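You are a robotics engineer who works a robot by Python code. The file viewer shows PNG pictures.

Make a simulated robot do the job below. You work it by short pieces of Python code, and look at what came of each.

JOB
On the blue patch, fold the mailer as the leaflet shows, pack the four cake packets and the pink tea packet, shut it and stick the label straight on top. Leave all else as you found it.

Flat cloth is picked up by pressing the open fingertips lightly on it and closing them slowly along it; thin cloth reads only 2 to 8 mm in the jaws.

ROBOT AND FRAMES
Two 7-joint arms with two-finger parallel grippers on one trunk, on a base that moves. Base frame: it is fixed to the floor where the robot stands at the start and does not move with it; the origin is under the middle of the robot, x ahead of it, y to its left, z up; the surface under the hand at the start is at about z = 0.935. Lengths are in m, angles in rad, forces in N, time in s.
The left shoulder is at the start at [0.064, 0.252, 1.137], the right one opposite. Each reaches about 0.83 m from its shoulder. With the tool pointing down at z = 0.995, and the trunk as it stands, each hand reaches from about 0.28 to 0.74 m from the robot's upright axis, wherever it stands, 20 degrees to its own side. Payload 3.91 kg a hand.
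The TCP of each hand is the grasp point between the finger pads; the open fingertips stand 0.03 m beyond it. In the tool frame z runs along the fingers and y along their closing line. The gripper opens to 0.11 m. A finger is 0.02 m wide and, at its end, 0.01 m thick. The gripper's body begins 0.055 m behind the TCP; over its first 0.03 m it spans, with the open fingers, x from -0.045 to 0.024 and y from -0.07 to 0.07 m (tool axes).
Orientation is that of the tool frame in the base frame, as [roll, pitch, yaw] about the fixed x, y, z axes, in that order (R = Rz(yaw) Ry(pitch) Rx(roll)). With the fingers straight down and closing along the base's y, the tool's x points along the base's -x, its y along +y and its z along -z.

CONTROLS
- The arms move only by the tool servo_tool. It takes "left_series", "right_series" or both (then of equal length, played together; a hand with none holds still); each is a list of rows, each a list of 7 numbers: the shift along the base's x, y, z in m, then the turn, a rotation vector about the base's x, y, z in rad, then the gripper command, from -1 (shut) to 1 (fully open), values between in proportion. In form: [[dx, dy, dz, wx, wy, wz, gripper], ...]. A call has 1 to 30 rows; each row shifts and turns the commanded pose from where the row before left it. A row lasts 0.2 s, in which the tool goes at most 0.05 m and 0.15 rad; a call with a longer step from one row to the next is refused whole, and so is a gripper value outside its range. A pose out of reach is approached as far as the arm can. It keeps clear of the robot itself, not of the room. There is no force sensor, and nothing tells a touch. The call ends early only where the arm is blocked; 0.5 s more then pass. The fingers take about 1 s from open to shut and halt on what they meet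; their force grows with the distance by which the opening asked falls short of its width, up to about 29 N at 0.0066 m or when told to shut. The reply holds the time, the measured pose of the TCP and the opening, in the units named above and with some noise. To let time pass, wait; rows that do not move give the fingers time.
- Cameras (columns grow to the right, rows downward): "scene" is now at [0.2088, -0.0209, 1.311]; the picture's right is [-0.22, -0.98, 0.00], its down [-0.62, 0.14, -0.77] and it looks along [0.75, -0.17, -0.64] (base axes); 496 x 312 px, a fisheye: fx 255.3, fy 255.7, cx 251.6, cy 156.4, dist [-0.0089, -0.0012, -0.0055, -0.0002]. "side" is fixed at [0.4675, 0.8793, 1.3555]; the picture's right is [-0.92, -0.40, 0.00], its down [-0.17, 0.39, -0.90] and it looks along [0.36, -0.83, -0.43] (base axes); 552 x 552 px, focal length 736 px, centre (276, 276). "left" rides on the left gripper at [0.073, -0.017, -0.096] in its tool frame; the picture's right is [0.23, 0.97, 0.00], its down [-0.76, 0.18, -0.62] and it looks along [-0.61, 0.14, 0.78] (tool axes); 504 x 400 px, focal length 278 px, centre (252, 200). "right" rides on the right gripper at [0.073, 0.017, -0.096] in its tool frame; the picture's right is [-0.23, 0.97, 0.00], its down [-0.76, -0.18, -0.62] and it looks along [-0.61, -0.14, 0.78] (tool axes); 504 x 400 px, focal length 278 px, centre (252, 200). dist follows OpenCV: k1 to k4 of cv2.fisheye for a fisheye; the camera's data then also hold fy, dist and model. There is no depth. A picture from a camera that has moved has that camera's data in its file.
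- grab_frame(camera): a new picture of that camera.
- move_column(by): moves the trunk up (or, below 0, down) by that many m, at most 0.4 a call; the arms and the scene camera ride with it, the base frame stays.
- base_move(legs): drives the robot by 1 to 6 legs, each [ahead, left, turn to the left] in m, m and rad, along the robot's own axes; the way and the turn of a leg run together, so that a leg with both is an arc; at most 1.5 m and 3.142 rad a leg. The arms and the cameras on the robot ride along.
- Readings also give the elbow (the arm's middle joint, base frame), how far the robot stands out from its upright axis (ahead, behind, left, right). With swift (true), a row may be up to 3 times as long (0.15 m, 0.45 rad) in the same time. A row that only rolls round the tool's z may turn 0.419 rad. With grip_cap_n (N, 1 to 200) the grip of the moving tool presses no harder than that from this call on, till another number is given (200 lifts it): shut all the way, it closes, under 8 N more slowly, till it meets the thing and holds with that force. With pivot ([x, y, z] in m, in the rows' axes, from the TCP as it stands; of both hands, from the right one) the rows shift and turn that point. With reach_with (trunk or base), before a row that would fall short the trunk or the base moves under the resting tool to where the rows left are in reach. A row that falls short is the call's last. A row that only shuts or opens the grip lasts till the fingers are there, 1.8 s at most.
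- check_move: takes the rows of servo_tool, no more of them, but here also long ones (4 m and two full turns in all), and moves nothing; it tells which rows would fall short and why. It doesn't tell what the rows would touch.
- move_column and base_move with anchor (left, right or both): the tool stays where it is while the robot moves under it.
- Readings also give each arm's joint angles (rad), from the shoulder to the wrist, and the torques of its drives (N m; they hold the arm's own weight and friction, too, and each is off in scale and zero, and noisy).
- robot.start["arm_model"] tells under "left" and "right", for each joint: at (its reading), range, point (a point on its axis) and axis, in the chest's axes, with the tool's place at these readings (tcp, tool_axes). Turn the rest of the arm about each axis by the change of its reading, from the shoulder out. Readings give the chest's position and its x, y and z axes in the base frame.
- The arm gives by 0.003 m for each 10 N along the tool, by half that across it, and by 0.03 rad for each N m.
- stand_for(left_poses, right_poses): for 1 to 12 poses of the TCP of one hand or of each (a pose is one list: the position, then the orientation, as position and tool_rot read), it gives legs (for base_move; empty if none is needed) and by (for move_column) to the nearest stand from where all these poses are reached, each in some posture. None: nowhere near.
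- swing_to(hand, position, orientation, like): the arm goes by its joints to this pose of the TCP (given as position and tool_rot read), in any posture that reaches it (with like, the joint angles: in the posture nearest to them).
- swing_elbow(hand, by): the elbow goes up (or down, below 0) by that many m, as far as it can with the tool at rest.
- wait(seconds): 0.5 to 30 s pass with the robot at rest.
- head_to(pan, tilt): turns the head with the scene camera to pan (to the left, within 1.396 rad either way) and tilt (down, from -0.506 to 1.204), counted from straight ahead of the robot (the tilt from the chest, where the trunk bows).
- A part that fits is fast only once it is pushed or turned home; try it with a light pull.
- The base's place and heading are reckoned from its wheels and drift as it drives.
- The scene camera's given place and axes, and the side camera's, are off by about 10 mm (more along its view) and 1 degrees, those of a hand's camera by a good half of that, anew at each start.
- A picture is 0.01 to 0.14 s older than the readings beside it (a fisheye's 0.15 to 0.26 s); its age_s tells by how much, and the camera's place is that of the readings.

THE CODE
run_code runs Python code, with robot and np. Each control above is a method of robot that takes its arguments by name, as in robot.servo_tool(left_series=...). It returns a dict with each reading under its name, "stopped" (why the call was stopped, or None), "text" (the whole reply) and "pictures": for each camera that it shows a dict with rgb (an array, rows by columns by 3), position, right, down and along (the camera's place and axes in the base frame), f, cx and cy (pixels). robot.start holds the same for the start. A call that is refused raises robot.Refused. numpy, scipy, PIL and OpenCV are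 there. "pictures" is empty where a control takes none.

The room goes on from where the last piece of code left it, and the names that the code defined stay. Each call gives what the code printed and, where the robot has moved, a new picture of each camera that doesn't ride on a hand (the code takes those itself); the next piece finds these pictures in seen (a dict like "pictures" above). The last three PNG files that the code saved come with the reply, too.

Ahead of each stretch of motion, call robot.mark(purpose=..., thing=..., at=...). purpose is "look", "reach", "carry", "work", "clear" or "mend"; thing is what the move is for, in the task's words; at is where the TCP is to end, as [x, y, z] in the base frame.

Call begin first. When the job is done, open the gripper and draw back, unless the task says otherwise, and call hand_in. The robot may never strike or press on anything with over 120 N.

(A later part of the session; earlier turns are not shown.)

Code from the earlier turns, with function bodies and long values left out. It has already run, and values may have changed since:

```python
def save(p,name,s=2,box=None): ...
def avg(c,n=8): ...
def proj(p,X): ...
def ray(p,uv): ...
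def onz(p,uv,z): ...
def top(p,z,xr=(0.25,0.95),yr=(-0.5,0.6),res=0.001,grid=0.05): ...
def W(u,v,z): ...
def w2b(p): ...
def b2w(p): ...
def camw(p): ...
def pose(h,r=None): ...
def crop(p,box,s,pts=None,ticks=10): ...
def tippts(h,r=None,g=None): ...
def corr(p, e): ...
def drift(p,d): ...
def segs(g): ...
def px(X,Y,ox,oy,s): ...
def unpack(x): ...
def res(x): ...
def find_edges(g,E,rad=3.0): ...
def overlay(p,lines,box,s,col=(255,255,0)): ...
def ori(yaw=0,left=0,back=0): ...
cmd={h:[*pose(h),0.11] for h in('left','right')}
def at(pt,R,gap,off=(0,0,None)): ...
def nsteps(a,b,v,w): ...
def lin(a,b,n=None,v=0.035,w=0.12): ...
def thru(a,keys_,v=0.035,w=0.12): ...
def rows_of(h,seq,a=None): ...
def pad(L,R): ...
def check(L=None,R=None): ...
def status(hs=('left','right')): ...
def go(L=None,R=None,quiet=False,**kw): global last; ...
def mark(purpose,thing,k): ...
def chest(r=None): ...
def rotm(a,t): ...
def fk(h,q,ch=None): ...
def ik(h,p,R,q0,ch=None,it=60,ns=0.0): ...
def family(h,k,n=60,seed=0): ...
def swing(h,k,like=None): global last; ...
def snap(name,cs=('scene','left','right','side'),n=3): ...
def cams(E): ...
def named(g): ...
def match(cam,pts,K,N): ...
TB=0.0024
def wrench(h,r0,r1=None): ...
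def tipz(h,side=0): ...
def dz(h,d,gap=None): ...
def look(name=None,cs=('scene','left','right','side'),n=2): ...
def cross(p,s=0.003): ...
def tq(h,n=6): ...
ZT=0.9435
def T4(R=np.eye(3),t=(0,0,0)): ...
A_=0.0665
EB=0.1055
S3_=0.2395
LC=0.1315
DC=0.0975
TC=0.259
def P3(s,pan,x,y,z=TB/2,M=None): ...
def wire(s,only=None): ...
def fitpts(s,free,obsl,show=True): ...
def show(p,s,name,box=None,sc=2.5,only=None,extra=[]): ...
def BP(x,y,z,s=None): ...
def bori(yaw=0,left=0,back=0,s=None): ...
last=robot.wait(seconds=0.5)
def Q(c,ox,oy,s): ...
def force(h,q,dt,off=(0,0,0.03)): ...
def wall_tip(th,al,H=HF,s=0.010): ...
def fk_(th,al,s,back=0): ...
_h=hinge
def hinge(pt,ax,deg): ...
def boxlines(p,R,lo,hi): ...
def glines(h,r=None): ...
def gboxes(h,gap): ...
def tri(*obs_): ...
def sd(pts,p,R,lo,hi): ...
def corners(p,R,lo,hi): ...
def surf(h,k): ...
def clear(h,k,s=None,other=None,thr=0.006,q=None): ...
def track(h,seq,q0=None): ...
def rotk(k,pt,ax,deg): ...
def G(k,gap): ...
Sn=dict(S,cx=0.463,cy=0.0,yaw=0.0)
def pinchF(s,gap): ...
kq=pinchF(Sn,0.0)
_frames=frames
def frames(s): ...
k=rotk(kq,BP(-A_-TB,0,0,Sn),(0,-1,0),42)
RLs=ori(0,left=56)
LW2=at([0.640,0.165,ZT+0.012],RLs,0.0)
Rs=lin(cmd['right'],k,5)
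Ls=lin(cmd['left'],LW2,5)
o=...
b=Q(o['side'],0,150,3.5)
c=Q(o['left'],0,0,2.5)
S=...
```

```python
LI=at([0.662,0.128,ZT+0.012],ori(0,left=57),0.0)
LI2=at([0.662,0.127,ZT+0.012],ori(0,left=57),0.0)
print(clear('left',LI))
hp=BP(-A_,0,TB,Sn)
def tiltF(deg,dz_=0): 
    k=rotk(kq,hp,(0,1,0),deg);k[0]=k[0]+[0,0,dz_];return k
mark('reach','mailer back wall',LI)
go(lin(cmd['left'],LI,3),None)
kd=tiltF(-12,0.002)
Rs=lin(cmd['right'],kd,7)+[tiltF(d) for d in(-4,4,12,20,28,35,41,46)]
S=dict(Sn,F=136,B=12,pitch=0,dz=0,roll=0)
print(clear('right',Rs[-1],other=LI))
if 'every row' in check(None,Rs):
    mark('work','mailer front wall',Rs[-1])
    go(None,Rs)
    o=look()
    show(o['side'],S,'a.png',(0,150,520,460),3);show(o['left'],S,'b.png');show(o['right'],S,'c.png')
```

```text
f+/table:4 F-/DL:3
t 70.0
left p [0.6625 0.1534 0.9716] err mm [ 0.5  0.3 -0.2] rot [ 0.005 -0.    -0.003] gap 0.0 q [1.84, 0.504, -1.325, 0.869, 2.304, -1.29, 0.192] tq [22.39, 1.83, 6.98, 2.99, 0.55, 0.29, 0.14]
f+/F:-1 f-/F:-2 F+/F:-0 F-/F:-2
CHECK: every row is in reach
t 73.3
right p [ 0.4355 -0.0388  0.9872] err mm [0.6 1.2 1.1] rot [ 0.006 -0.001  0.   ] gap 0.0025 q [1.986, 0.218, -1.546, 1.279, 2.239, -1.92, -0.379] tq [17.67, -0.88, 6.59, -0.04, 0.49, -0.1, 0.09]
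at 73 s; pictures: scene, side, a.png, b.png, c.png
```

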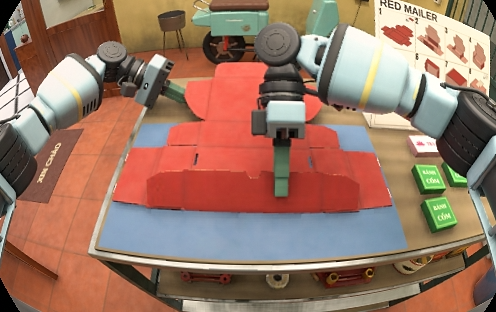

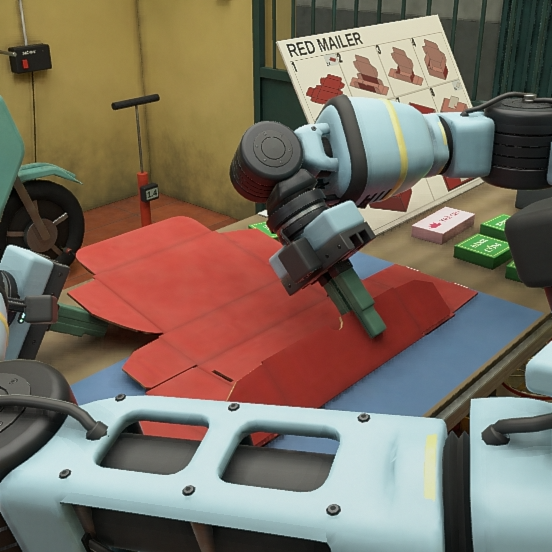

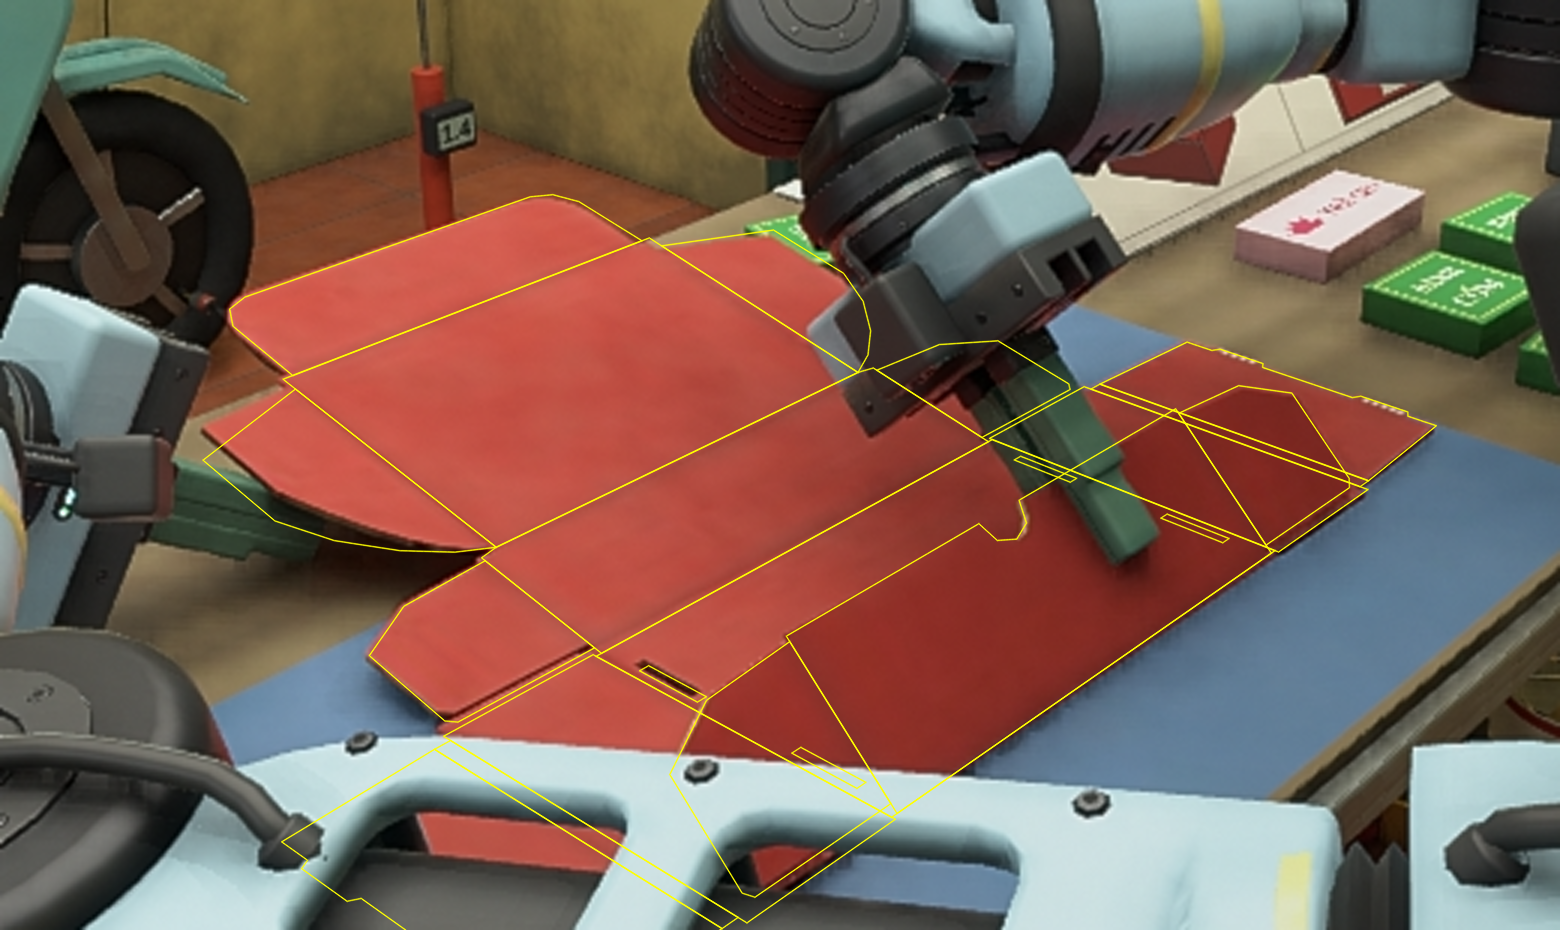

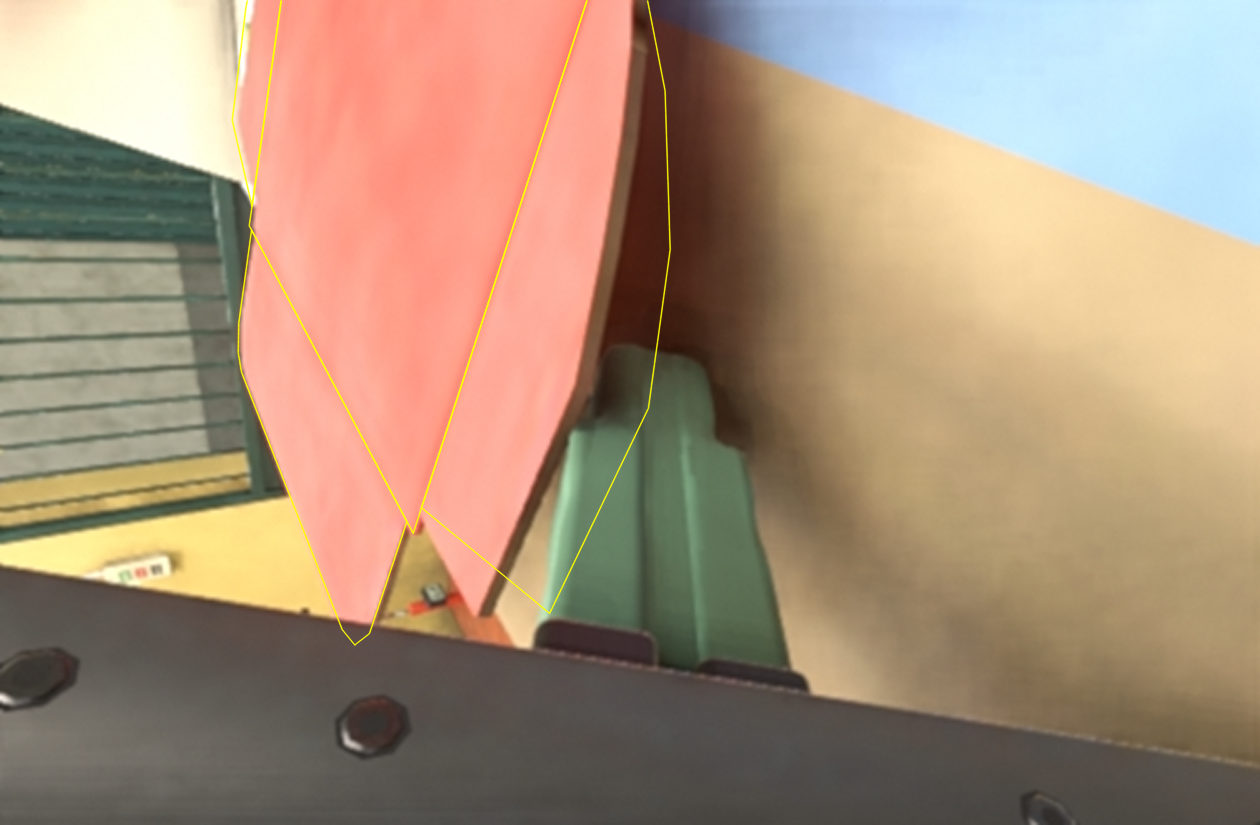

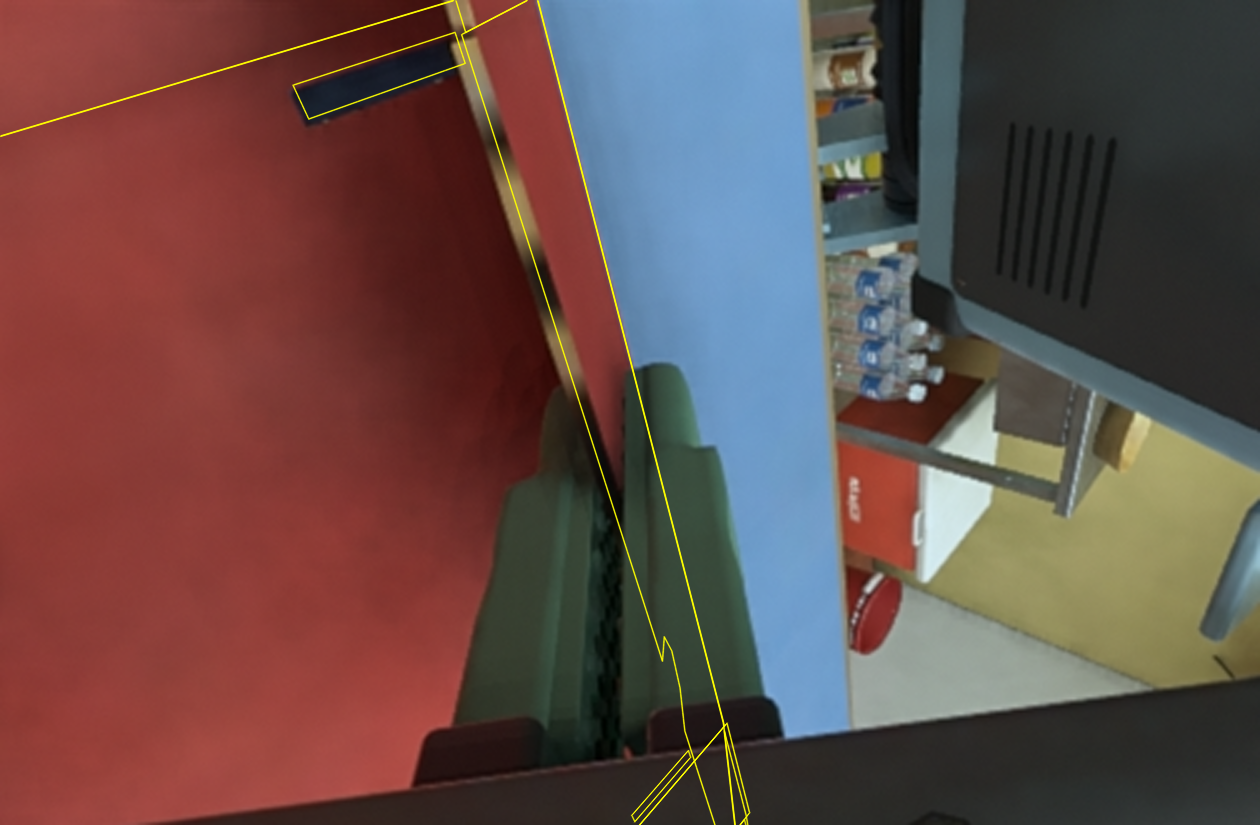

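```python
H0=at(BP(-0.075,-0.04,0.012),bori(90,back=0),0.07)
H1=at(BP(-0.075,-0.04,TB-0.012),bori(90,back=0),0.07)
Rs=[tiltF(d) for d in(39,31,23,15,8)]+[G(tiltF(2),0.02),G(tiltF(0),0.045)]+[H0]+lin(H0,H1,4)
mark('reach','mailer floor panel',H1)
go(None,Rs,grip_cap_n=200)
S.update(F=89,B=12,DL=13)
o=look()
show(o['side'],S,'a.png',(0,150,520,460),3);show(o['left'],S,'b.png');show(o['right'],S,'c.png')
print(force('right',last['right_joint angles'],np.array(last['right_joint torques'])-np.array([14.4,0.2,7.6,-1.5,-0.0,0.06,0.05]),(0,-.04,.03)))
```

```text
t 75.9
right p [ 0.3886 -0.0394  0.9748] err mm [ 0.6  0.6 10.9] rot [ 0.003 -0.035 -0.003] gap 0.0695 q [2.157, 0.386, -1.628, 2.046, 1.641, -1.508, 0.086] tq [3.6, -1.83, -1.09, -1.14, 0.45, 0.95, -0.04]
(array([-3.5, -4.2, 29.9]), array([ 0.45,  0.53, -0.18, -0.31,  0.1 ,  0.06, -0.07]))
at 76 s; pictures: scene, side, a.png, b.png, c.png
```

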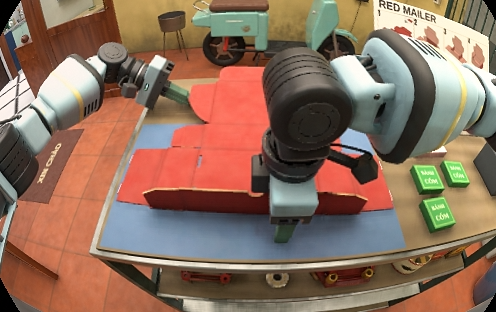

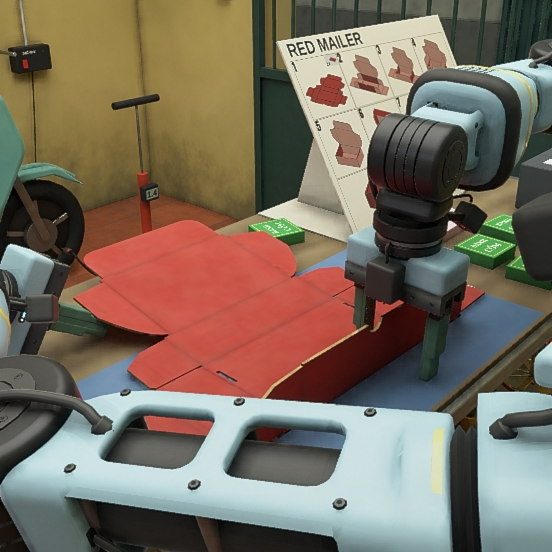

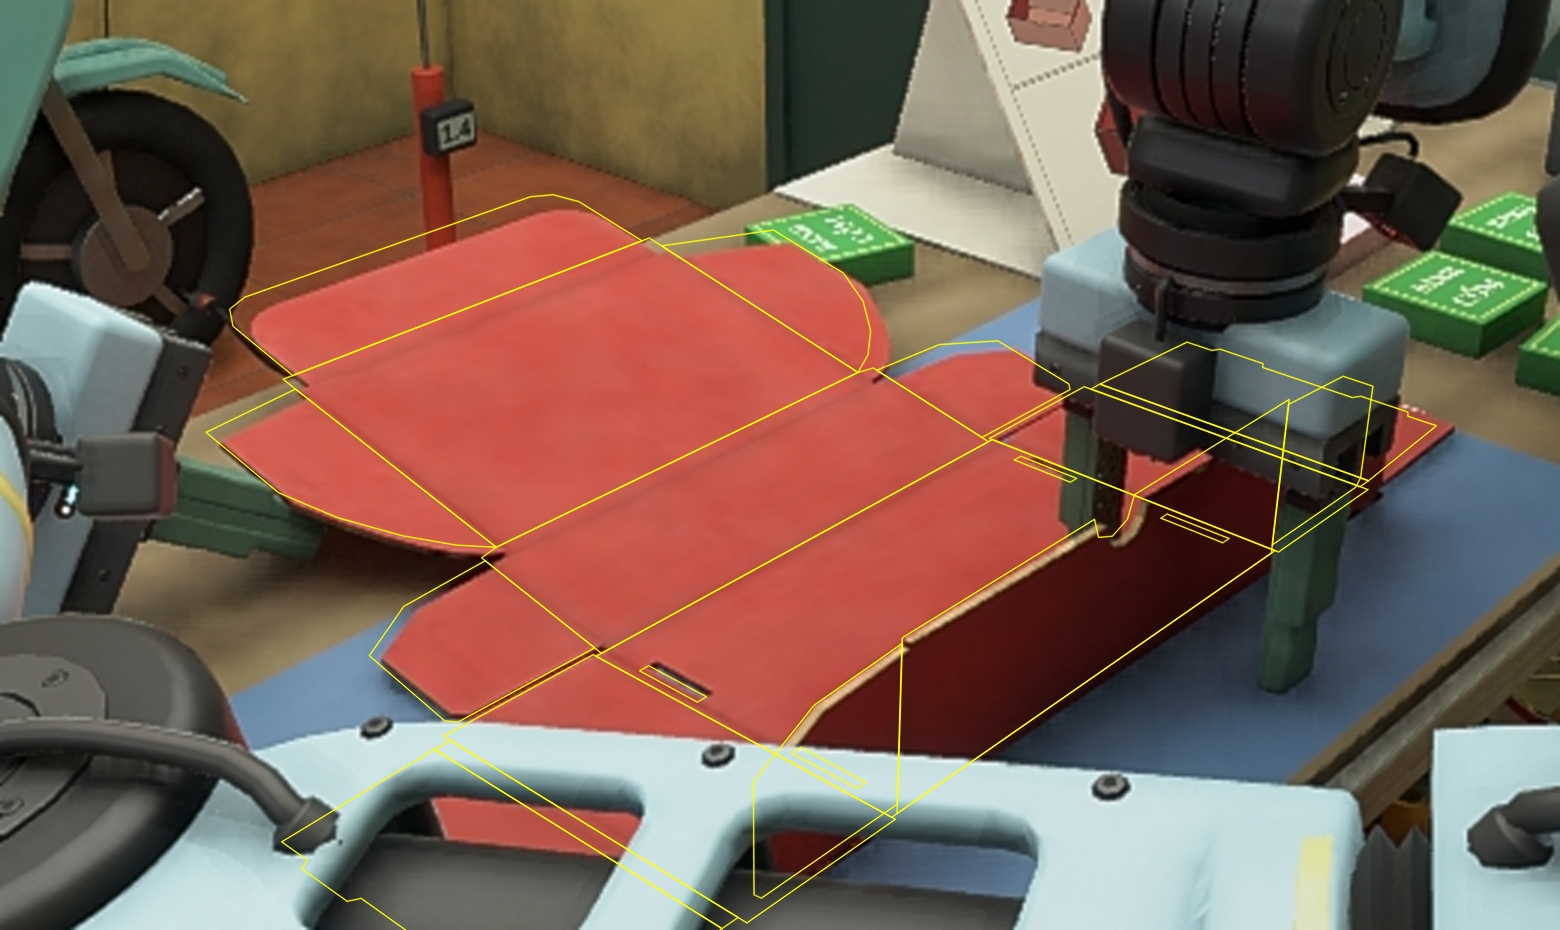

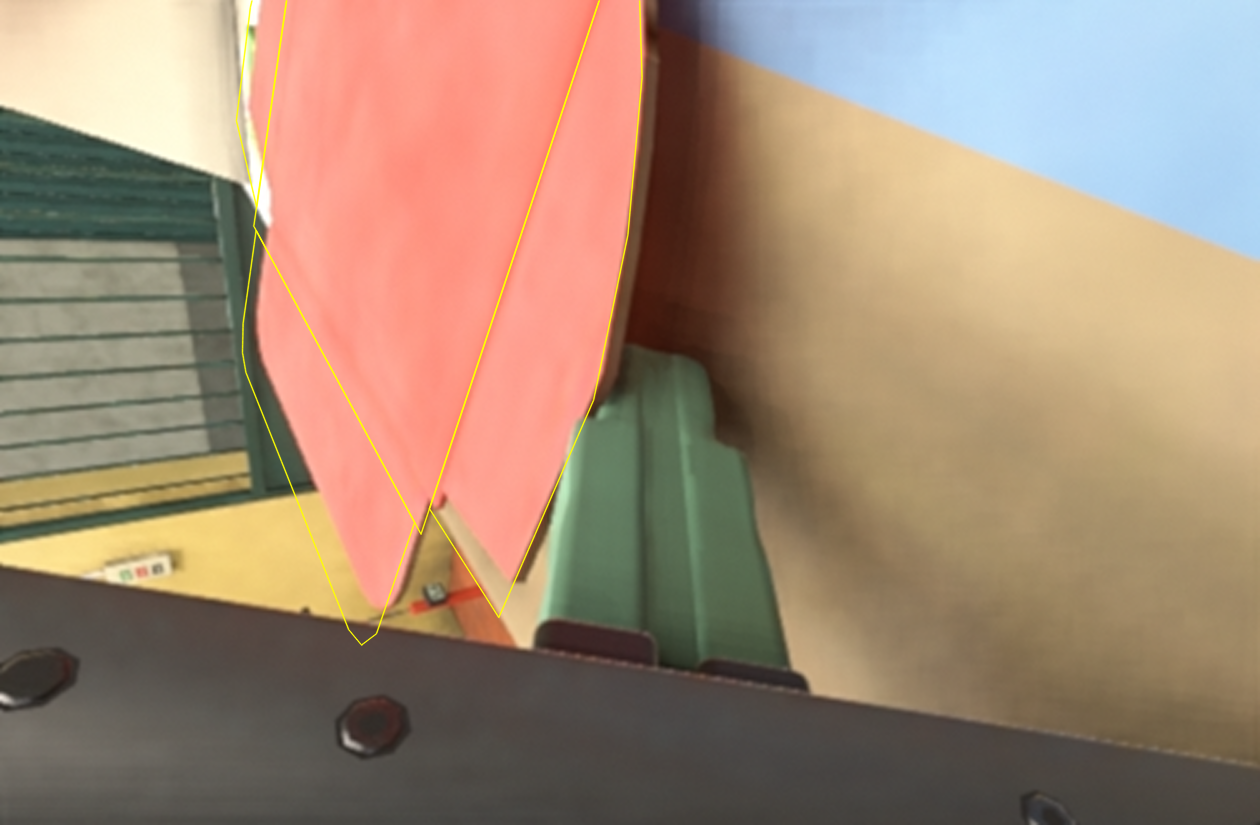

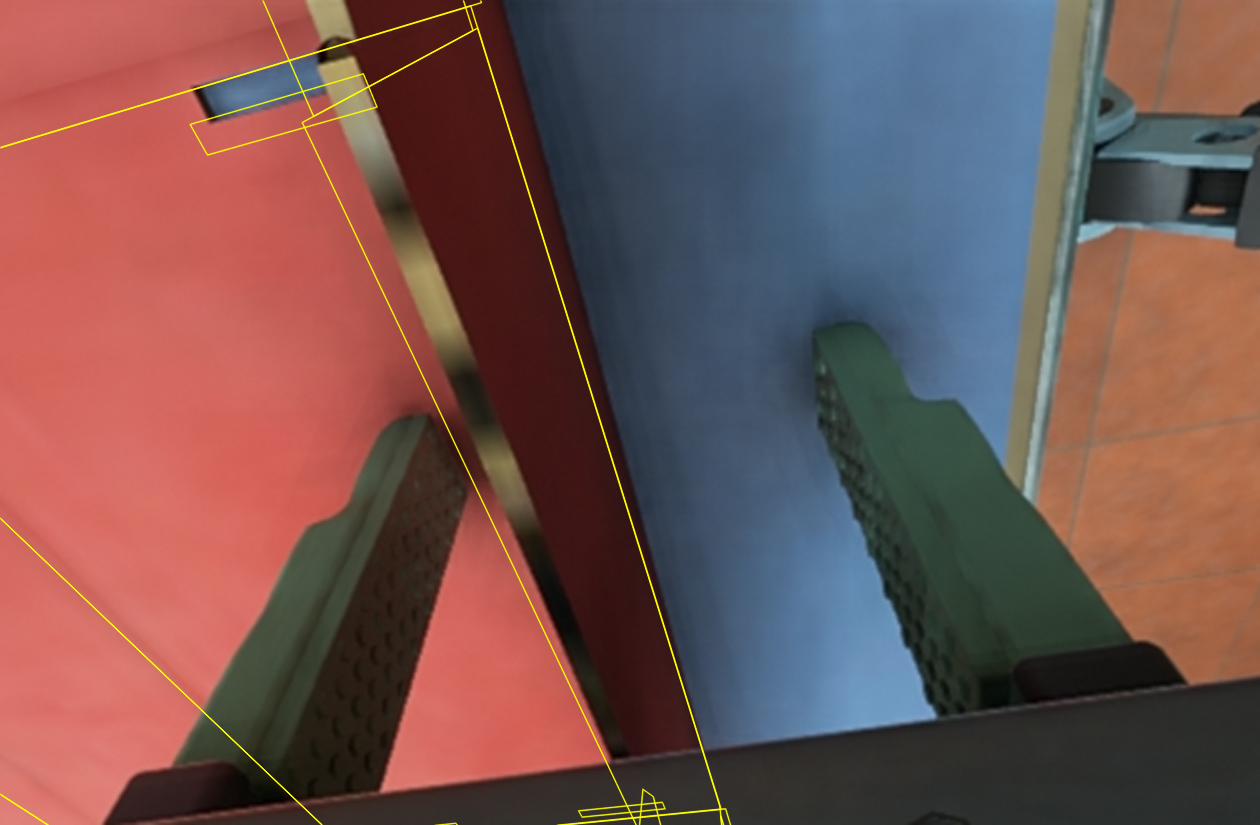

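```python
b=Q(o['side'],0,150,3);c=Q(o['left'],0,0,2.5);d=Q(o['right'],0,0,2.5)
S=fitpts(S,['cx','cy','yaw','B','Lid','F','DL'],[b('base',(0.035,0.102),682,680),b('DL',(0.233,0.151),220,443),b('Lid',(LC,DC),504,553),b('Lid',(LC,-DC),874,381),b('BL',(0.1125,0.168),381,659),b('F',(-0.13,EB),908,636),b('T',(0.300,0.092),252,330),b('R2',(-0.061,-S3_),1453,427),
  c('DL',(0.233,0.151),515,580),c('DL',(0.251,DC),443,495),d('base',(-0.0213,-0.1042),191,88),d('base',(-0.0213,-0.100),209,123),d('F',(-0.13,-EB),318,61)])
def backk(phi,r,Y,lean,psi):
    t=np.radians(phi);R=bori(psi*0)@np.eye(3)
    R=rotm(np.array([0,0,1.]),np.radians(S['yaw']-psi))@ori(0,left=lean)
    return at(BP(A_+r*np.cos(t),Y,TB+r*np.sin(t)),R,0.0)
KB=[(10,0.135,0.124,65,0),(17,0.134,0.117,74,0),(24,0.131,0.102,78,3),(32,0.123,0.088,79,8),(41,0.108,0.085,79,14),(50,0.09,0.085,79,18),(58,0.075,0.085,79,20),(66,0.063,0.085,79,18),(76,0.057,0.085,78,14),(86,0.056,0.085,77,10),(96,0.056,0.085,76,6),(106,0.056,0.085,75,3),(113,0.056,0.085,74,0)]
Ls=[backk(*k) for k in KB]
for kb,k,(q,e) in zip(KB,Ls,track('left',Ls)):
    th_=kb[0]+np.degrees(np.arcsin(0.0155/kb[1]));s=dict(S,B=th_,Lid=0,DL=0)
    print(kb[0],round(th_),np.round(q,2),round(e,4),clear('left',k,s,other=cmd['right'],q=q),'|',clear('right',cmd['right'],s).replace('f-/table','').replace('f+/table',''))
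check(thru(cmd['left'],Ls))
```

```text
{'cx': 0.4618, 'cy': -0.004, 'yaw': -0.9546, 'B': 6.2688, 'Lid': 5.7293, 'F': 89.2412, 'DL': 12.0622} [-0.2, -1.0, 0.7, -0.9, 1.2, 0.5, -1.2, 0.4, -0.3, -0.7, -0.7, -1.2, -0.2, 0.8, -0.7, -0.1, 0.3, 2.5, -0.4, -2.9, 0.5, 1.3, 0.2, 0.2, -0.0, -0.7]
10 17 [ 1.79  0.46 -1.28  0.79  2.42 -1.31  0.1 ] 0.0 f+/DL:-2 f-/DL:-6 F+/DL:-1 F-/DL:-3 | :-10 :-10 f-/base:-5
17 24 [ 1.73  0.47 -1.2   0.81  2.51 -1.31  0.06] 0.0 f+/DL:3 f-/DL:-4 F+/DL:0 F-/DL:-8 | :-10 :-10 f-/base:-5
24 31 [ 1.72  0.44 -1.17  0.79  2.55 -1.35  0.04] 0.0 f+/DL:4 f-/Lid:2 f-/DL:-3 F+/DL:-0 F-/DL:-9 | :-10 :-10 f-/base:-5
32 39 [ 1.74  0.41 -1.17  0.78  2.56 -1.42  0.03] 0.0 f+/DL:5 f-/Lid:-1 f-/DL:-2 F+/DL:2 F-/DL:-7 | :-10 :-10 f-/base:-5
41 49 [ 1.75  0.41 -1.18  0.8   2.57 -1.5   0.03] 0.0 f+/Lid:6 f-/Lid:-1 f-/DL:0 F-/DL:-2 body/DL:4 | :-10 :-10 f-/base:-5
50 60 [ 1.73  0.45 -1.18  0.89  2.58 -1.52  0.03] 0.0 f+/Lid:5 f-/Lid:1 f-/DL:2 F-/DL:1 body/DL:0 | :-10 :-10 f-/base:-5
58 70 [ 1.7   0.48 -1.18  0.98  2.58 -1.51  0.04] 0.0 f+/B:6 f+/Lid:4 f-/Lid:1 f-/DL:3 F-/DL:5 body/DL:5 | :-10 :-10 f-/base:-5
66 80 [ 1.66  0.56 -1.18  1.12  2.58 -1.41  0.07] 0.0 f+/B:4 f-/B:3 f-/Lid:2 f-/DL:4 | :-10 :-10 f-/base:-5
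76 92 [ 1.63  0.64 -1.18  1.29  2.56 -1.27  0.12] 0.0 f+/B:4 f-/B:3 f-/Lid:3 f-/DL:6 | :-10 :-10 f-/base:-5
86 102 [ 1.61  0.72 -1.18  1.43  2.54 -1.15  0.17] 0.0 f+/B:2 f+/BL:5 f-/B:4 f-/Lid:5 | :-10 :-10 f-/base:-5
96 112 [ 1.59  0.78 -1.19  1.56  2.51 -1.03  0.23] 0.0 f+/B:1 f+/BL:4 f-/B:5 F+/BL:3 | :-10 :-10 f-/base:-5
106 122 [ 1.59  0.84 -1.2   1.66  2.48 -0.93  0.28] 0.0 f+/B:0 f+/BL:3 f-/B:5 F+/BL:2 | :-10 :-10 f-/base:-5 body/Lid:3 neck/T:-1 wrist/T:-31
113 129 [ 1.59  0.88 -1.22  1.74  2.44 -0.84  0.33] 0.0 f+/B:1 f+/BL:3 f-/B:5 F+/BL:1 | :-10 :-10 f-/base:-5 body/Lid:-10 neck/Lid:-12 neck/T:-18 wrist/T:-22
CHECK: every row is in reach
at 76 s; pictures: scene, side
```

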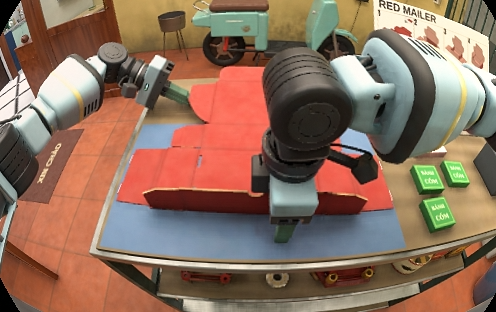

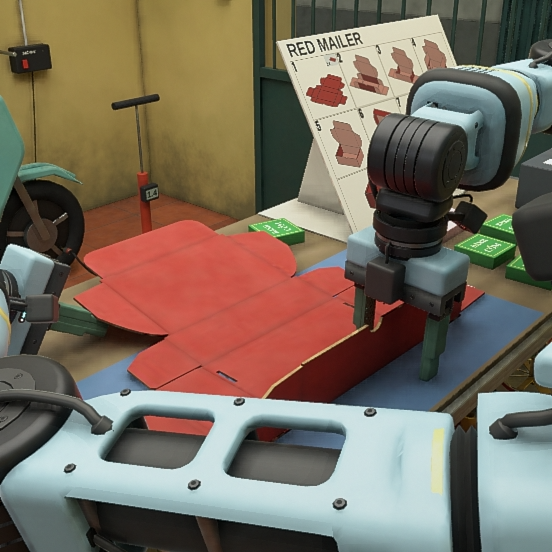

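```python
KB=[(10,0.133,0.123,65,0),(17,0.128,0.114,74,2),(23,0.114,0.098,77,7),(30,0.10,0.086,78,13),(39,0.085,0.084,78,18),(49,0.071,0.084,78,20),(58,0.062,0.084,78,20),(68,0.057,0.084,78,17),(78,0.056,0.084,78,13),(87,0.056,0.084,77,10),(96,0.056,0.084,76,7)]
Ls=[backk(*k) for k in KB]
for kb,k,(q,e) in zip(KB,Ls,track('left',Ls)):
    th_=kb[0]+np.degrees(np.arcsin(0.0155/kb[1]));s=dict(S,B=th_,Lid=0,DL=0)
    print(kb[0],round(th_),clear('left',k,s,q=q,thr=0.002))
sq=thru(cmd['left'],Ls,v=0.02)
mark('work','mailer back wall',Ls[-1])
go(sq)
S.update(B=112,Lid=0,DL=0)
o=look()
show(o['side'],S,'a.png',(100,30,520,430),3);show(o['left'],S,'b.png');show(o['scene'],S,'c.png',(60,0,420,270),4)
```

```text
10 17 f+/DL:-1 f-/DL:-6 F+/DL:-2 F-/DL:-4
17 24 f-/DL:-4 F+/DL:-0 F-/DL:-8
23 31 f-/Lid:-1 f-/DL:-3 F+/DL:1 F-/DL:-9
30 39 f-/Lid:-1 f-/DL:-1 F-/DL:-6
39 50 f-/Lid:-1 f-/DL:0 F-/DL:-2 body/DL:-6
49 62 f-/Lid:0 body/DL:-1
58 72 f-/B:1 f-/Lid:1
68 84 
78 94 
87 103 
96 112 f+/B:1
t 79.4
left p [0.5278 0.1076 1.0098] err mm [-0.1 -0.3  0.9] rot [ 0.001 -0.007  0.004] gap 0.0 q [1.517, 0.747, -1.049, 1.55, 2.407, -1.087, 0.29] tq [18.14, 3.97, 7.78, 5.29, 0.84, -0.37, 0.24]
at 79 s; pictures: scene, side, a.png, b.png, c.png
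```

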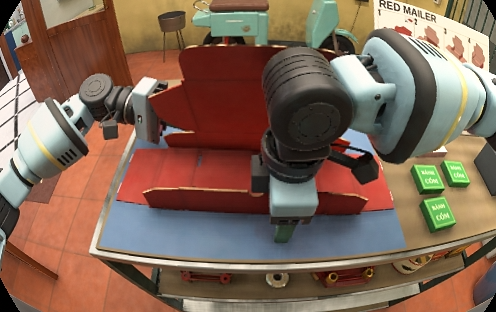

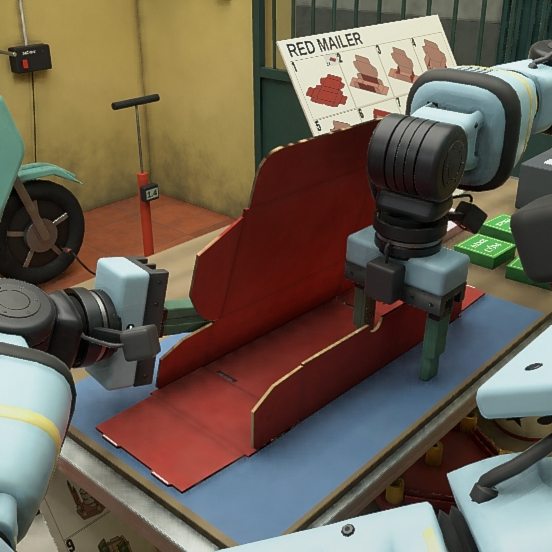

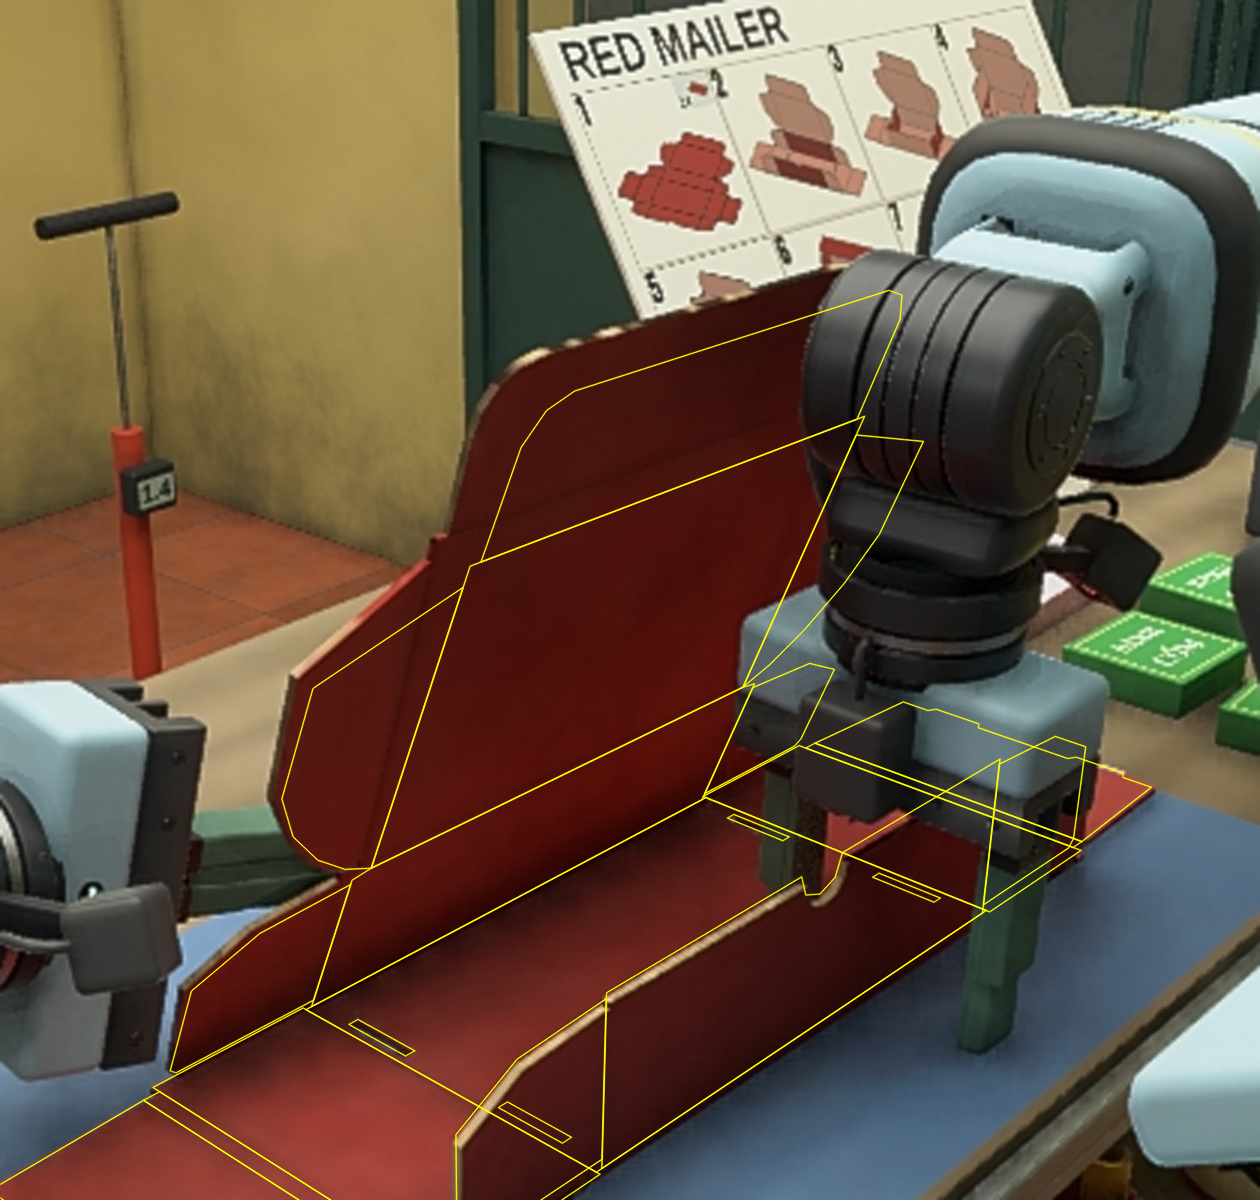

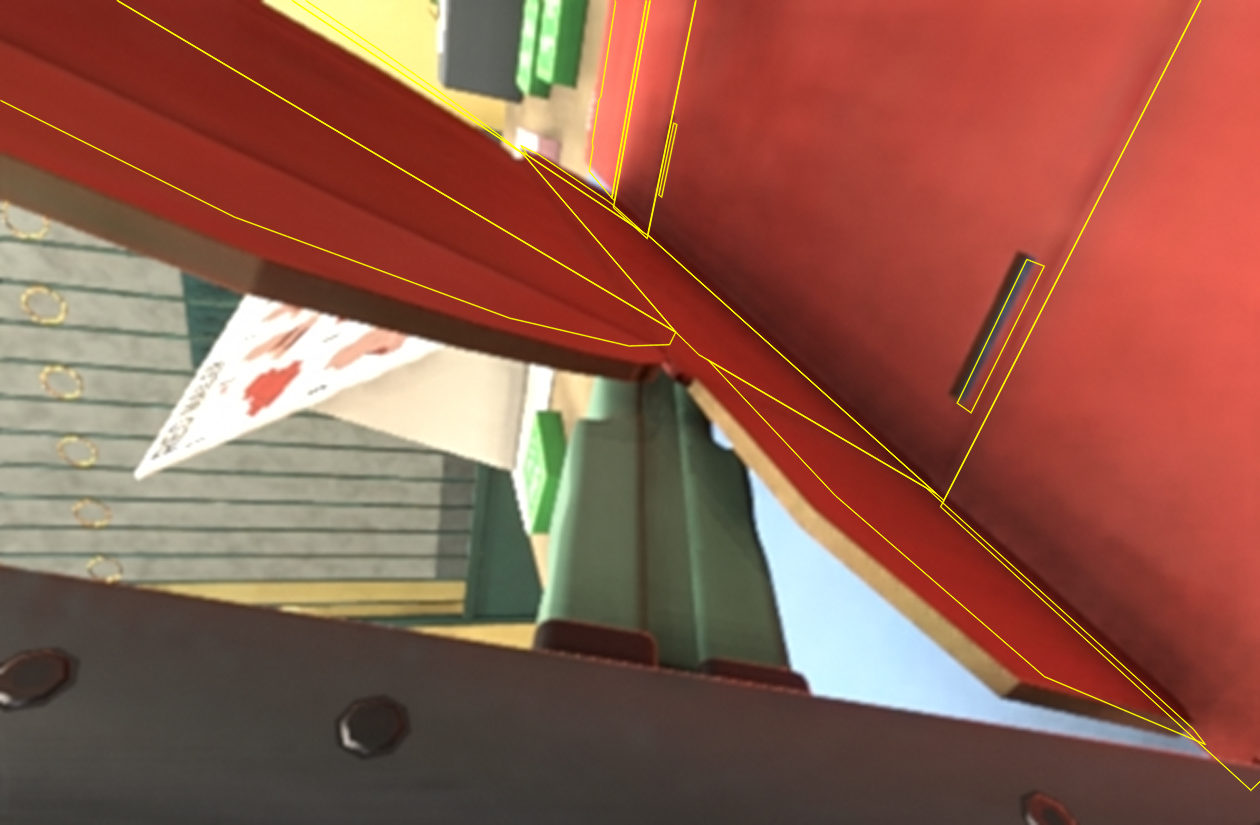

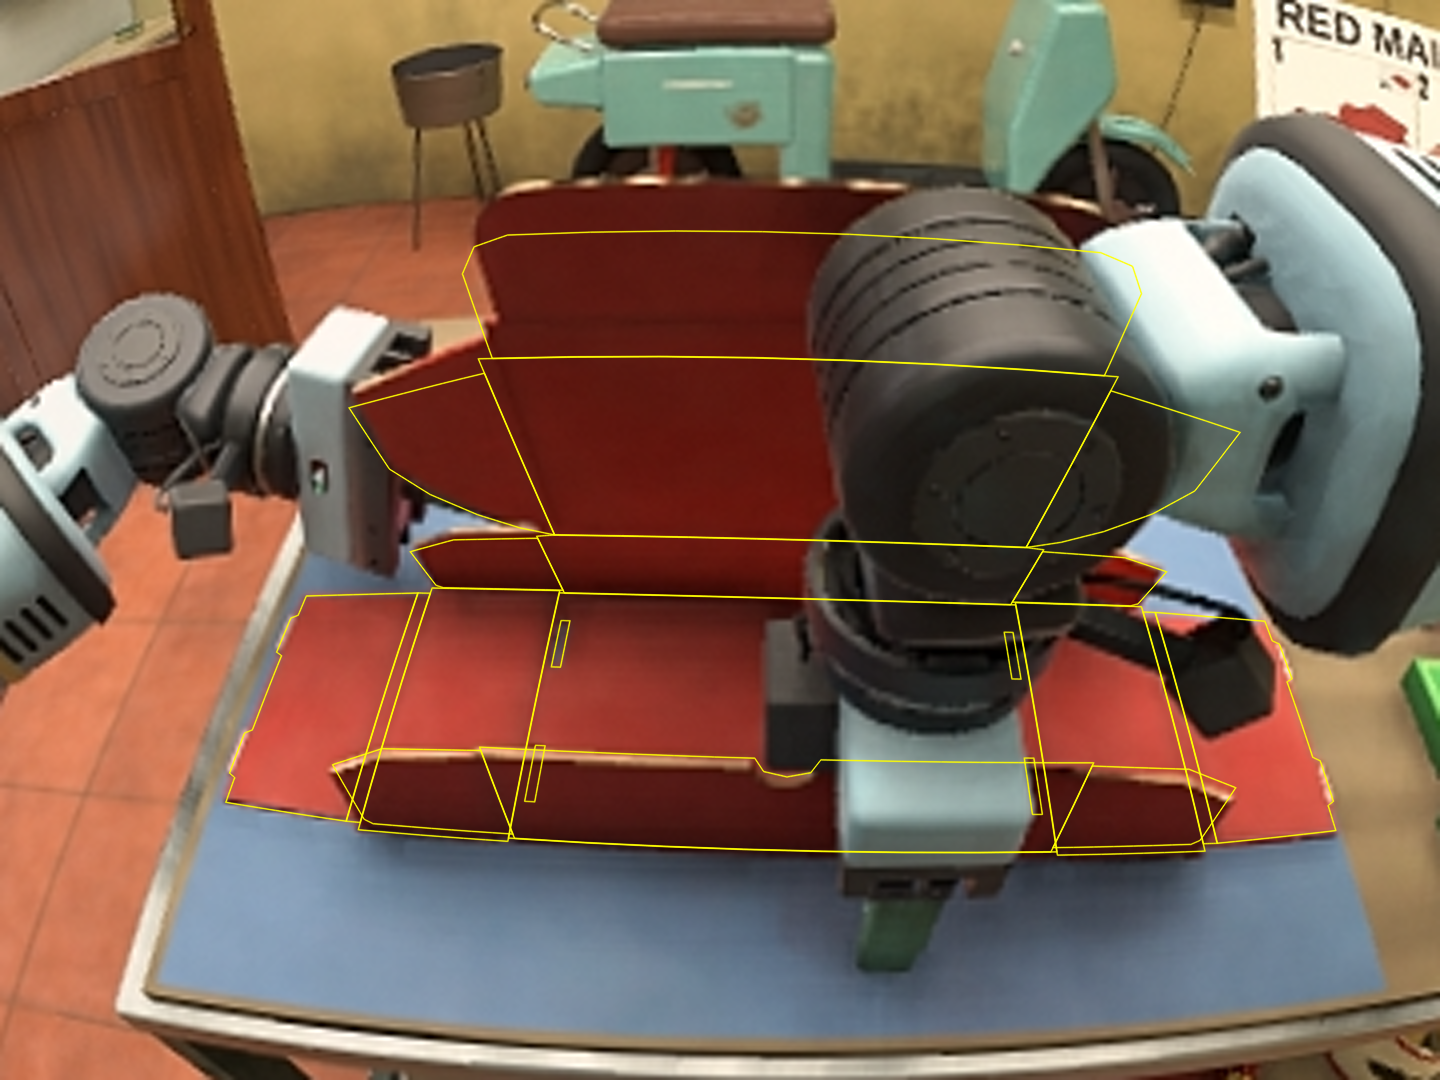

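```python
Ls=[backk(*k) for k in [(104,0.056,0.084,75,5),(111,0.056,0.084,74,3),(116,0.056,0.084,73,2),(120,0.056,0.084,73,1)]]
print(clear('left',Ls[-1],dict(S,B=134,Lid=-18)))
mark('work','mailer back wall',Ls[-1])
go(Ls)
S.update(B=133,Lid=-16,T=-5)
o=look()
show(o['side'],S,'a.png',(100,30,520,430),3);show(o['left'],S,'b.png');status(['right'])
```

```text
f+/B:-2 f+/Lid:5 f+/BL:1 f+/DL:5 f-/B:4 f-/Lid:5 F+/BL:0
t 80.4
left p [0.5057 0.1075 1.0072] err mm [ 3.  -0.6  4. ] rot [-0.002 -0.006  0.004] gap 0.0 q [1.494, 0.852, -1.072, 1.745, 2.321, -0.911, 0.414] tq [13.31, 3.6, 5.45, 6.86, 0.63, -1.48, 0.26]
right p [ 0.3877 -0.0394  0.976 ] err mm [-0.3  0.6 12.1] rot [ 0.003 -0.033  0.001] gap 0.0683 q [2.161, 0.384, -1.627, 2.047, 1.642, -1.51, 0.087] tq [5.46, -0.69, -1.05, -1.55, 0.0, 0.73, 0.14]
at 81 s; pictures: scene, side, a.png, b.png
```

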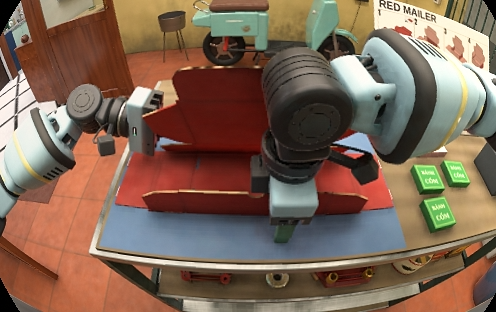

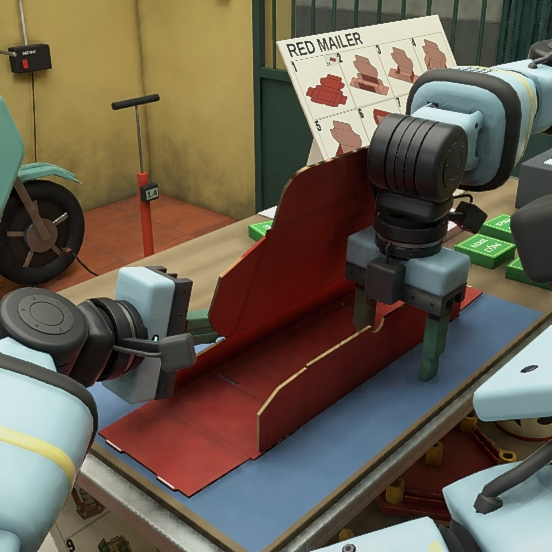

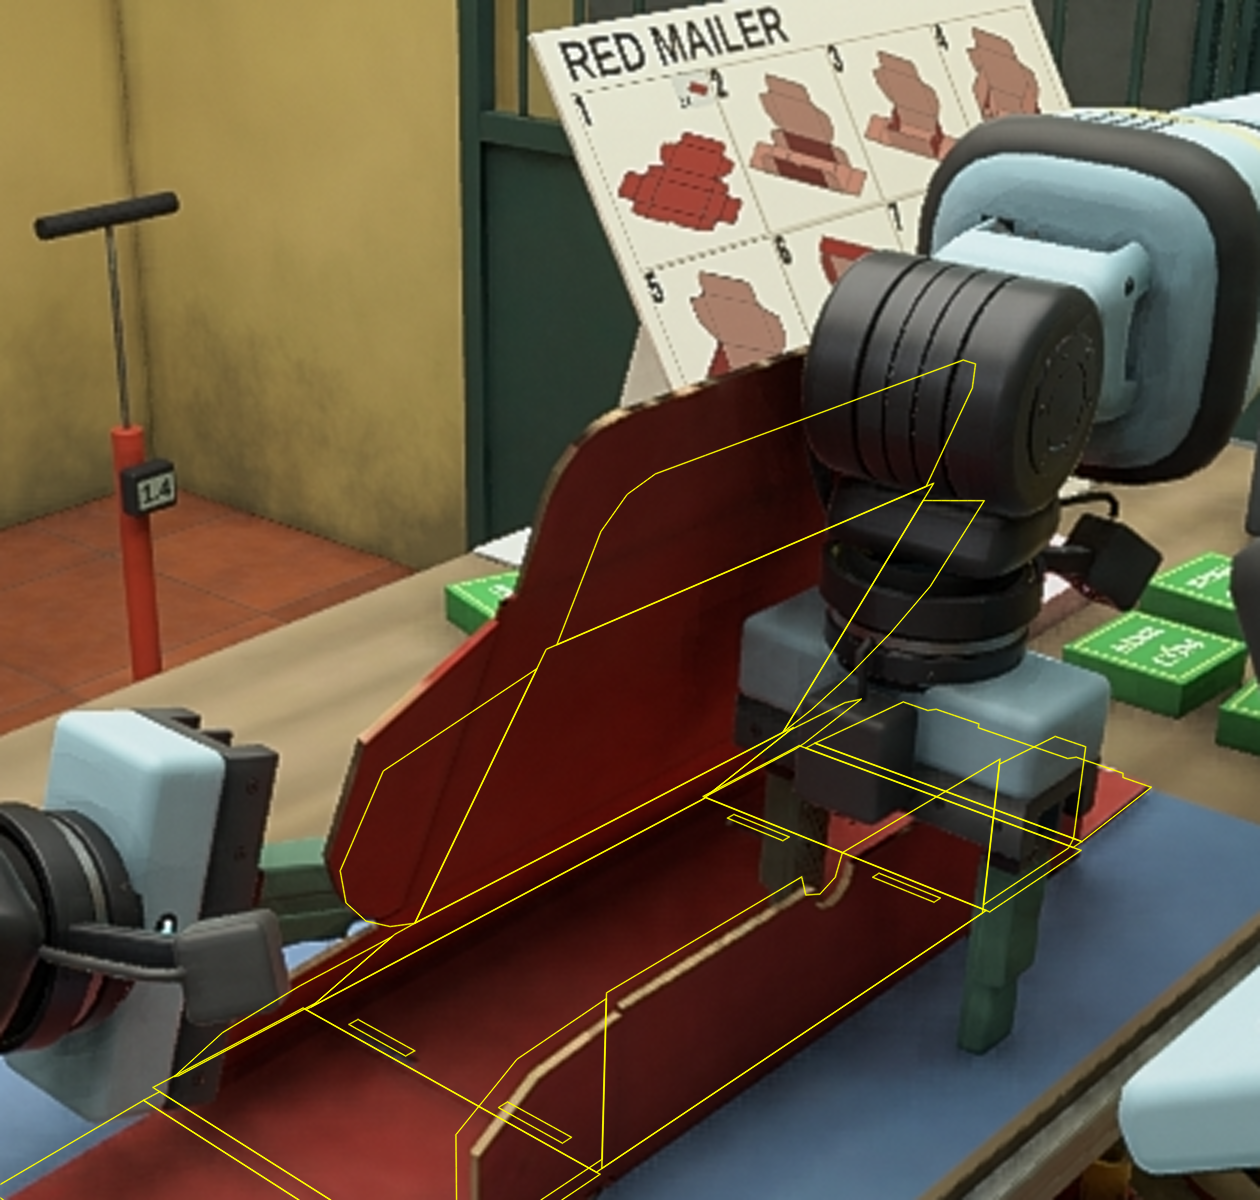

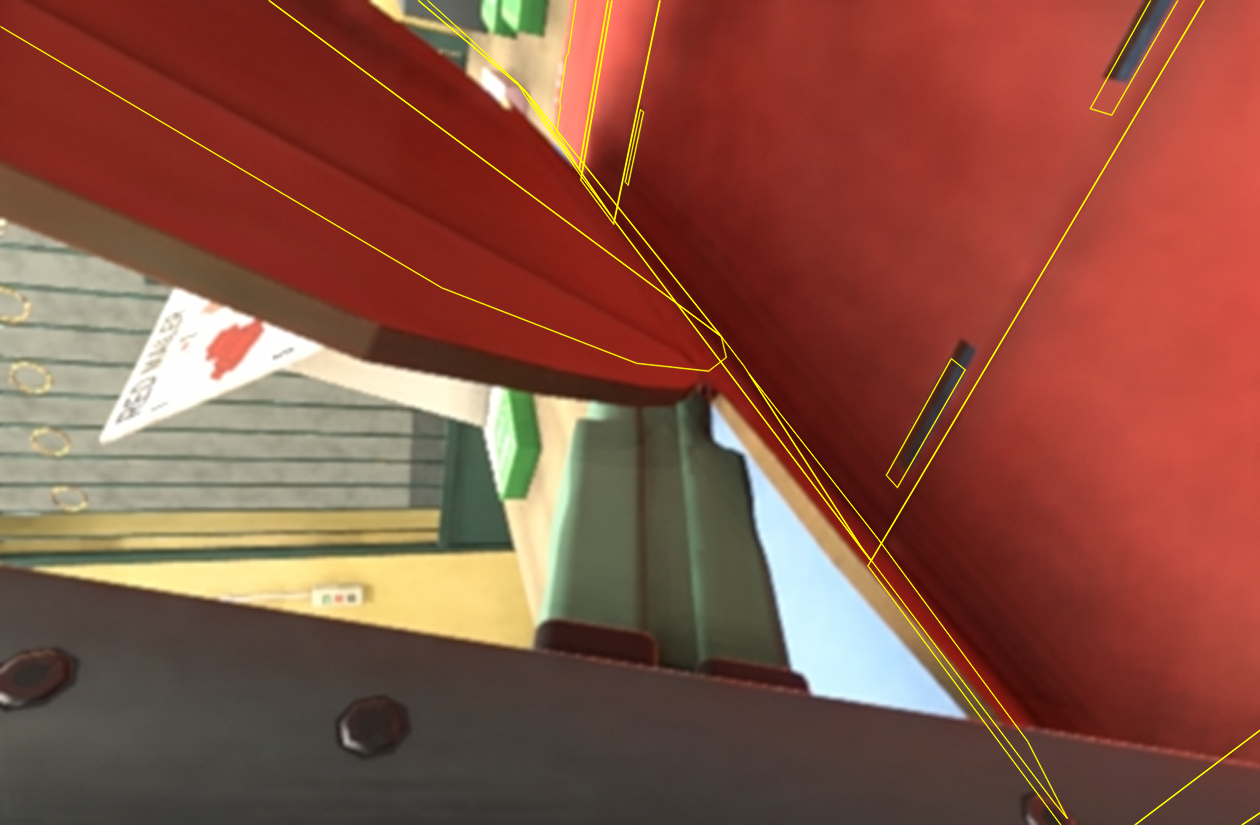

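```python
b=Q(o['side'],100,30,3);c=Q(o['left'],0,0,2.5)
S=fitpts(S,['cx','cy','yaw','B','Lid','DL','T'],[b('F',(-0.13,EB),620,1003),b('FL',(-0.1125,0.168),474,1152),b('DL',(0.233,0.151),364,741),b('Lid',(TC,DC),503,603),b('Lid',(LC,DC),392,925),b('R2',(-0.061,-S3_),1143,790),b('T',(0.315,0.076),622,412),
 c('base',(0.0213,0.1042),975,350),c('base',(0.0213,0.100),960,340),c('base',(-0.0213,0.100),1104,75),c('base',(-0.0213,0.1042),1125,82),c('DL',(0.189,0.151),378,322),c('Lid',(LC,DC),702,380)])
print(force('left',last['left_joint angles'],np.array(last['left_joint torques'])-np.array([18.0,4.3,8.0,4.8,0.7,0.3,0.22])))
show(o['left'],S,'b.png')
```

```text
{'cx': 0.46, 'cy': -0.0039, 'yaw': 0.225, 'B': 128.2796, 'Lid': -18.5455, 'DL': 3.5248, 'T': 3.6048} [-0.3, -2.5, -0.6, -4.1, -0.3, -1.2, 1.6, -0.2, 6.7, -3.7, 0.8, -2.2, -1.4, 5.6, 0.9, 0.6, 1.0, 0.4, -0.2, 1.7, 0.4, 0.9, -10.0, -0.6, 0.3, -17.0]
(array([7.2, 0. , 4.4]), array([ 1.71, -0.  , -0.54,  0.05, -0.07, -0.03, -0.04]))
at 81 s; pictures: b.png
```

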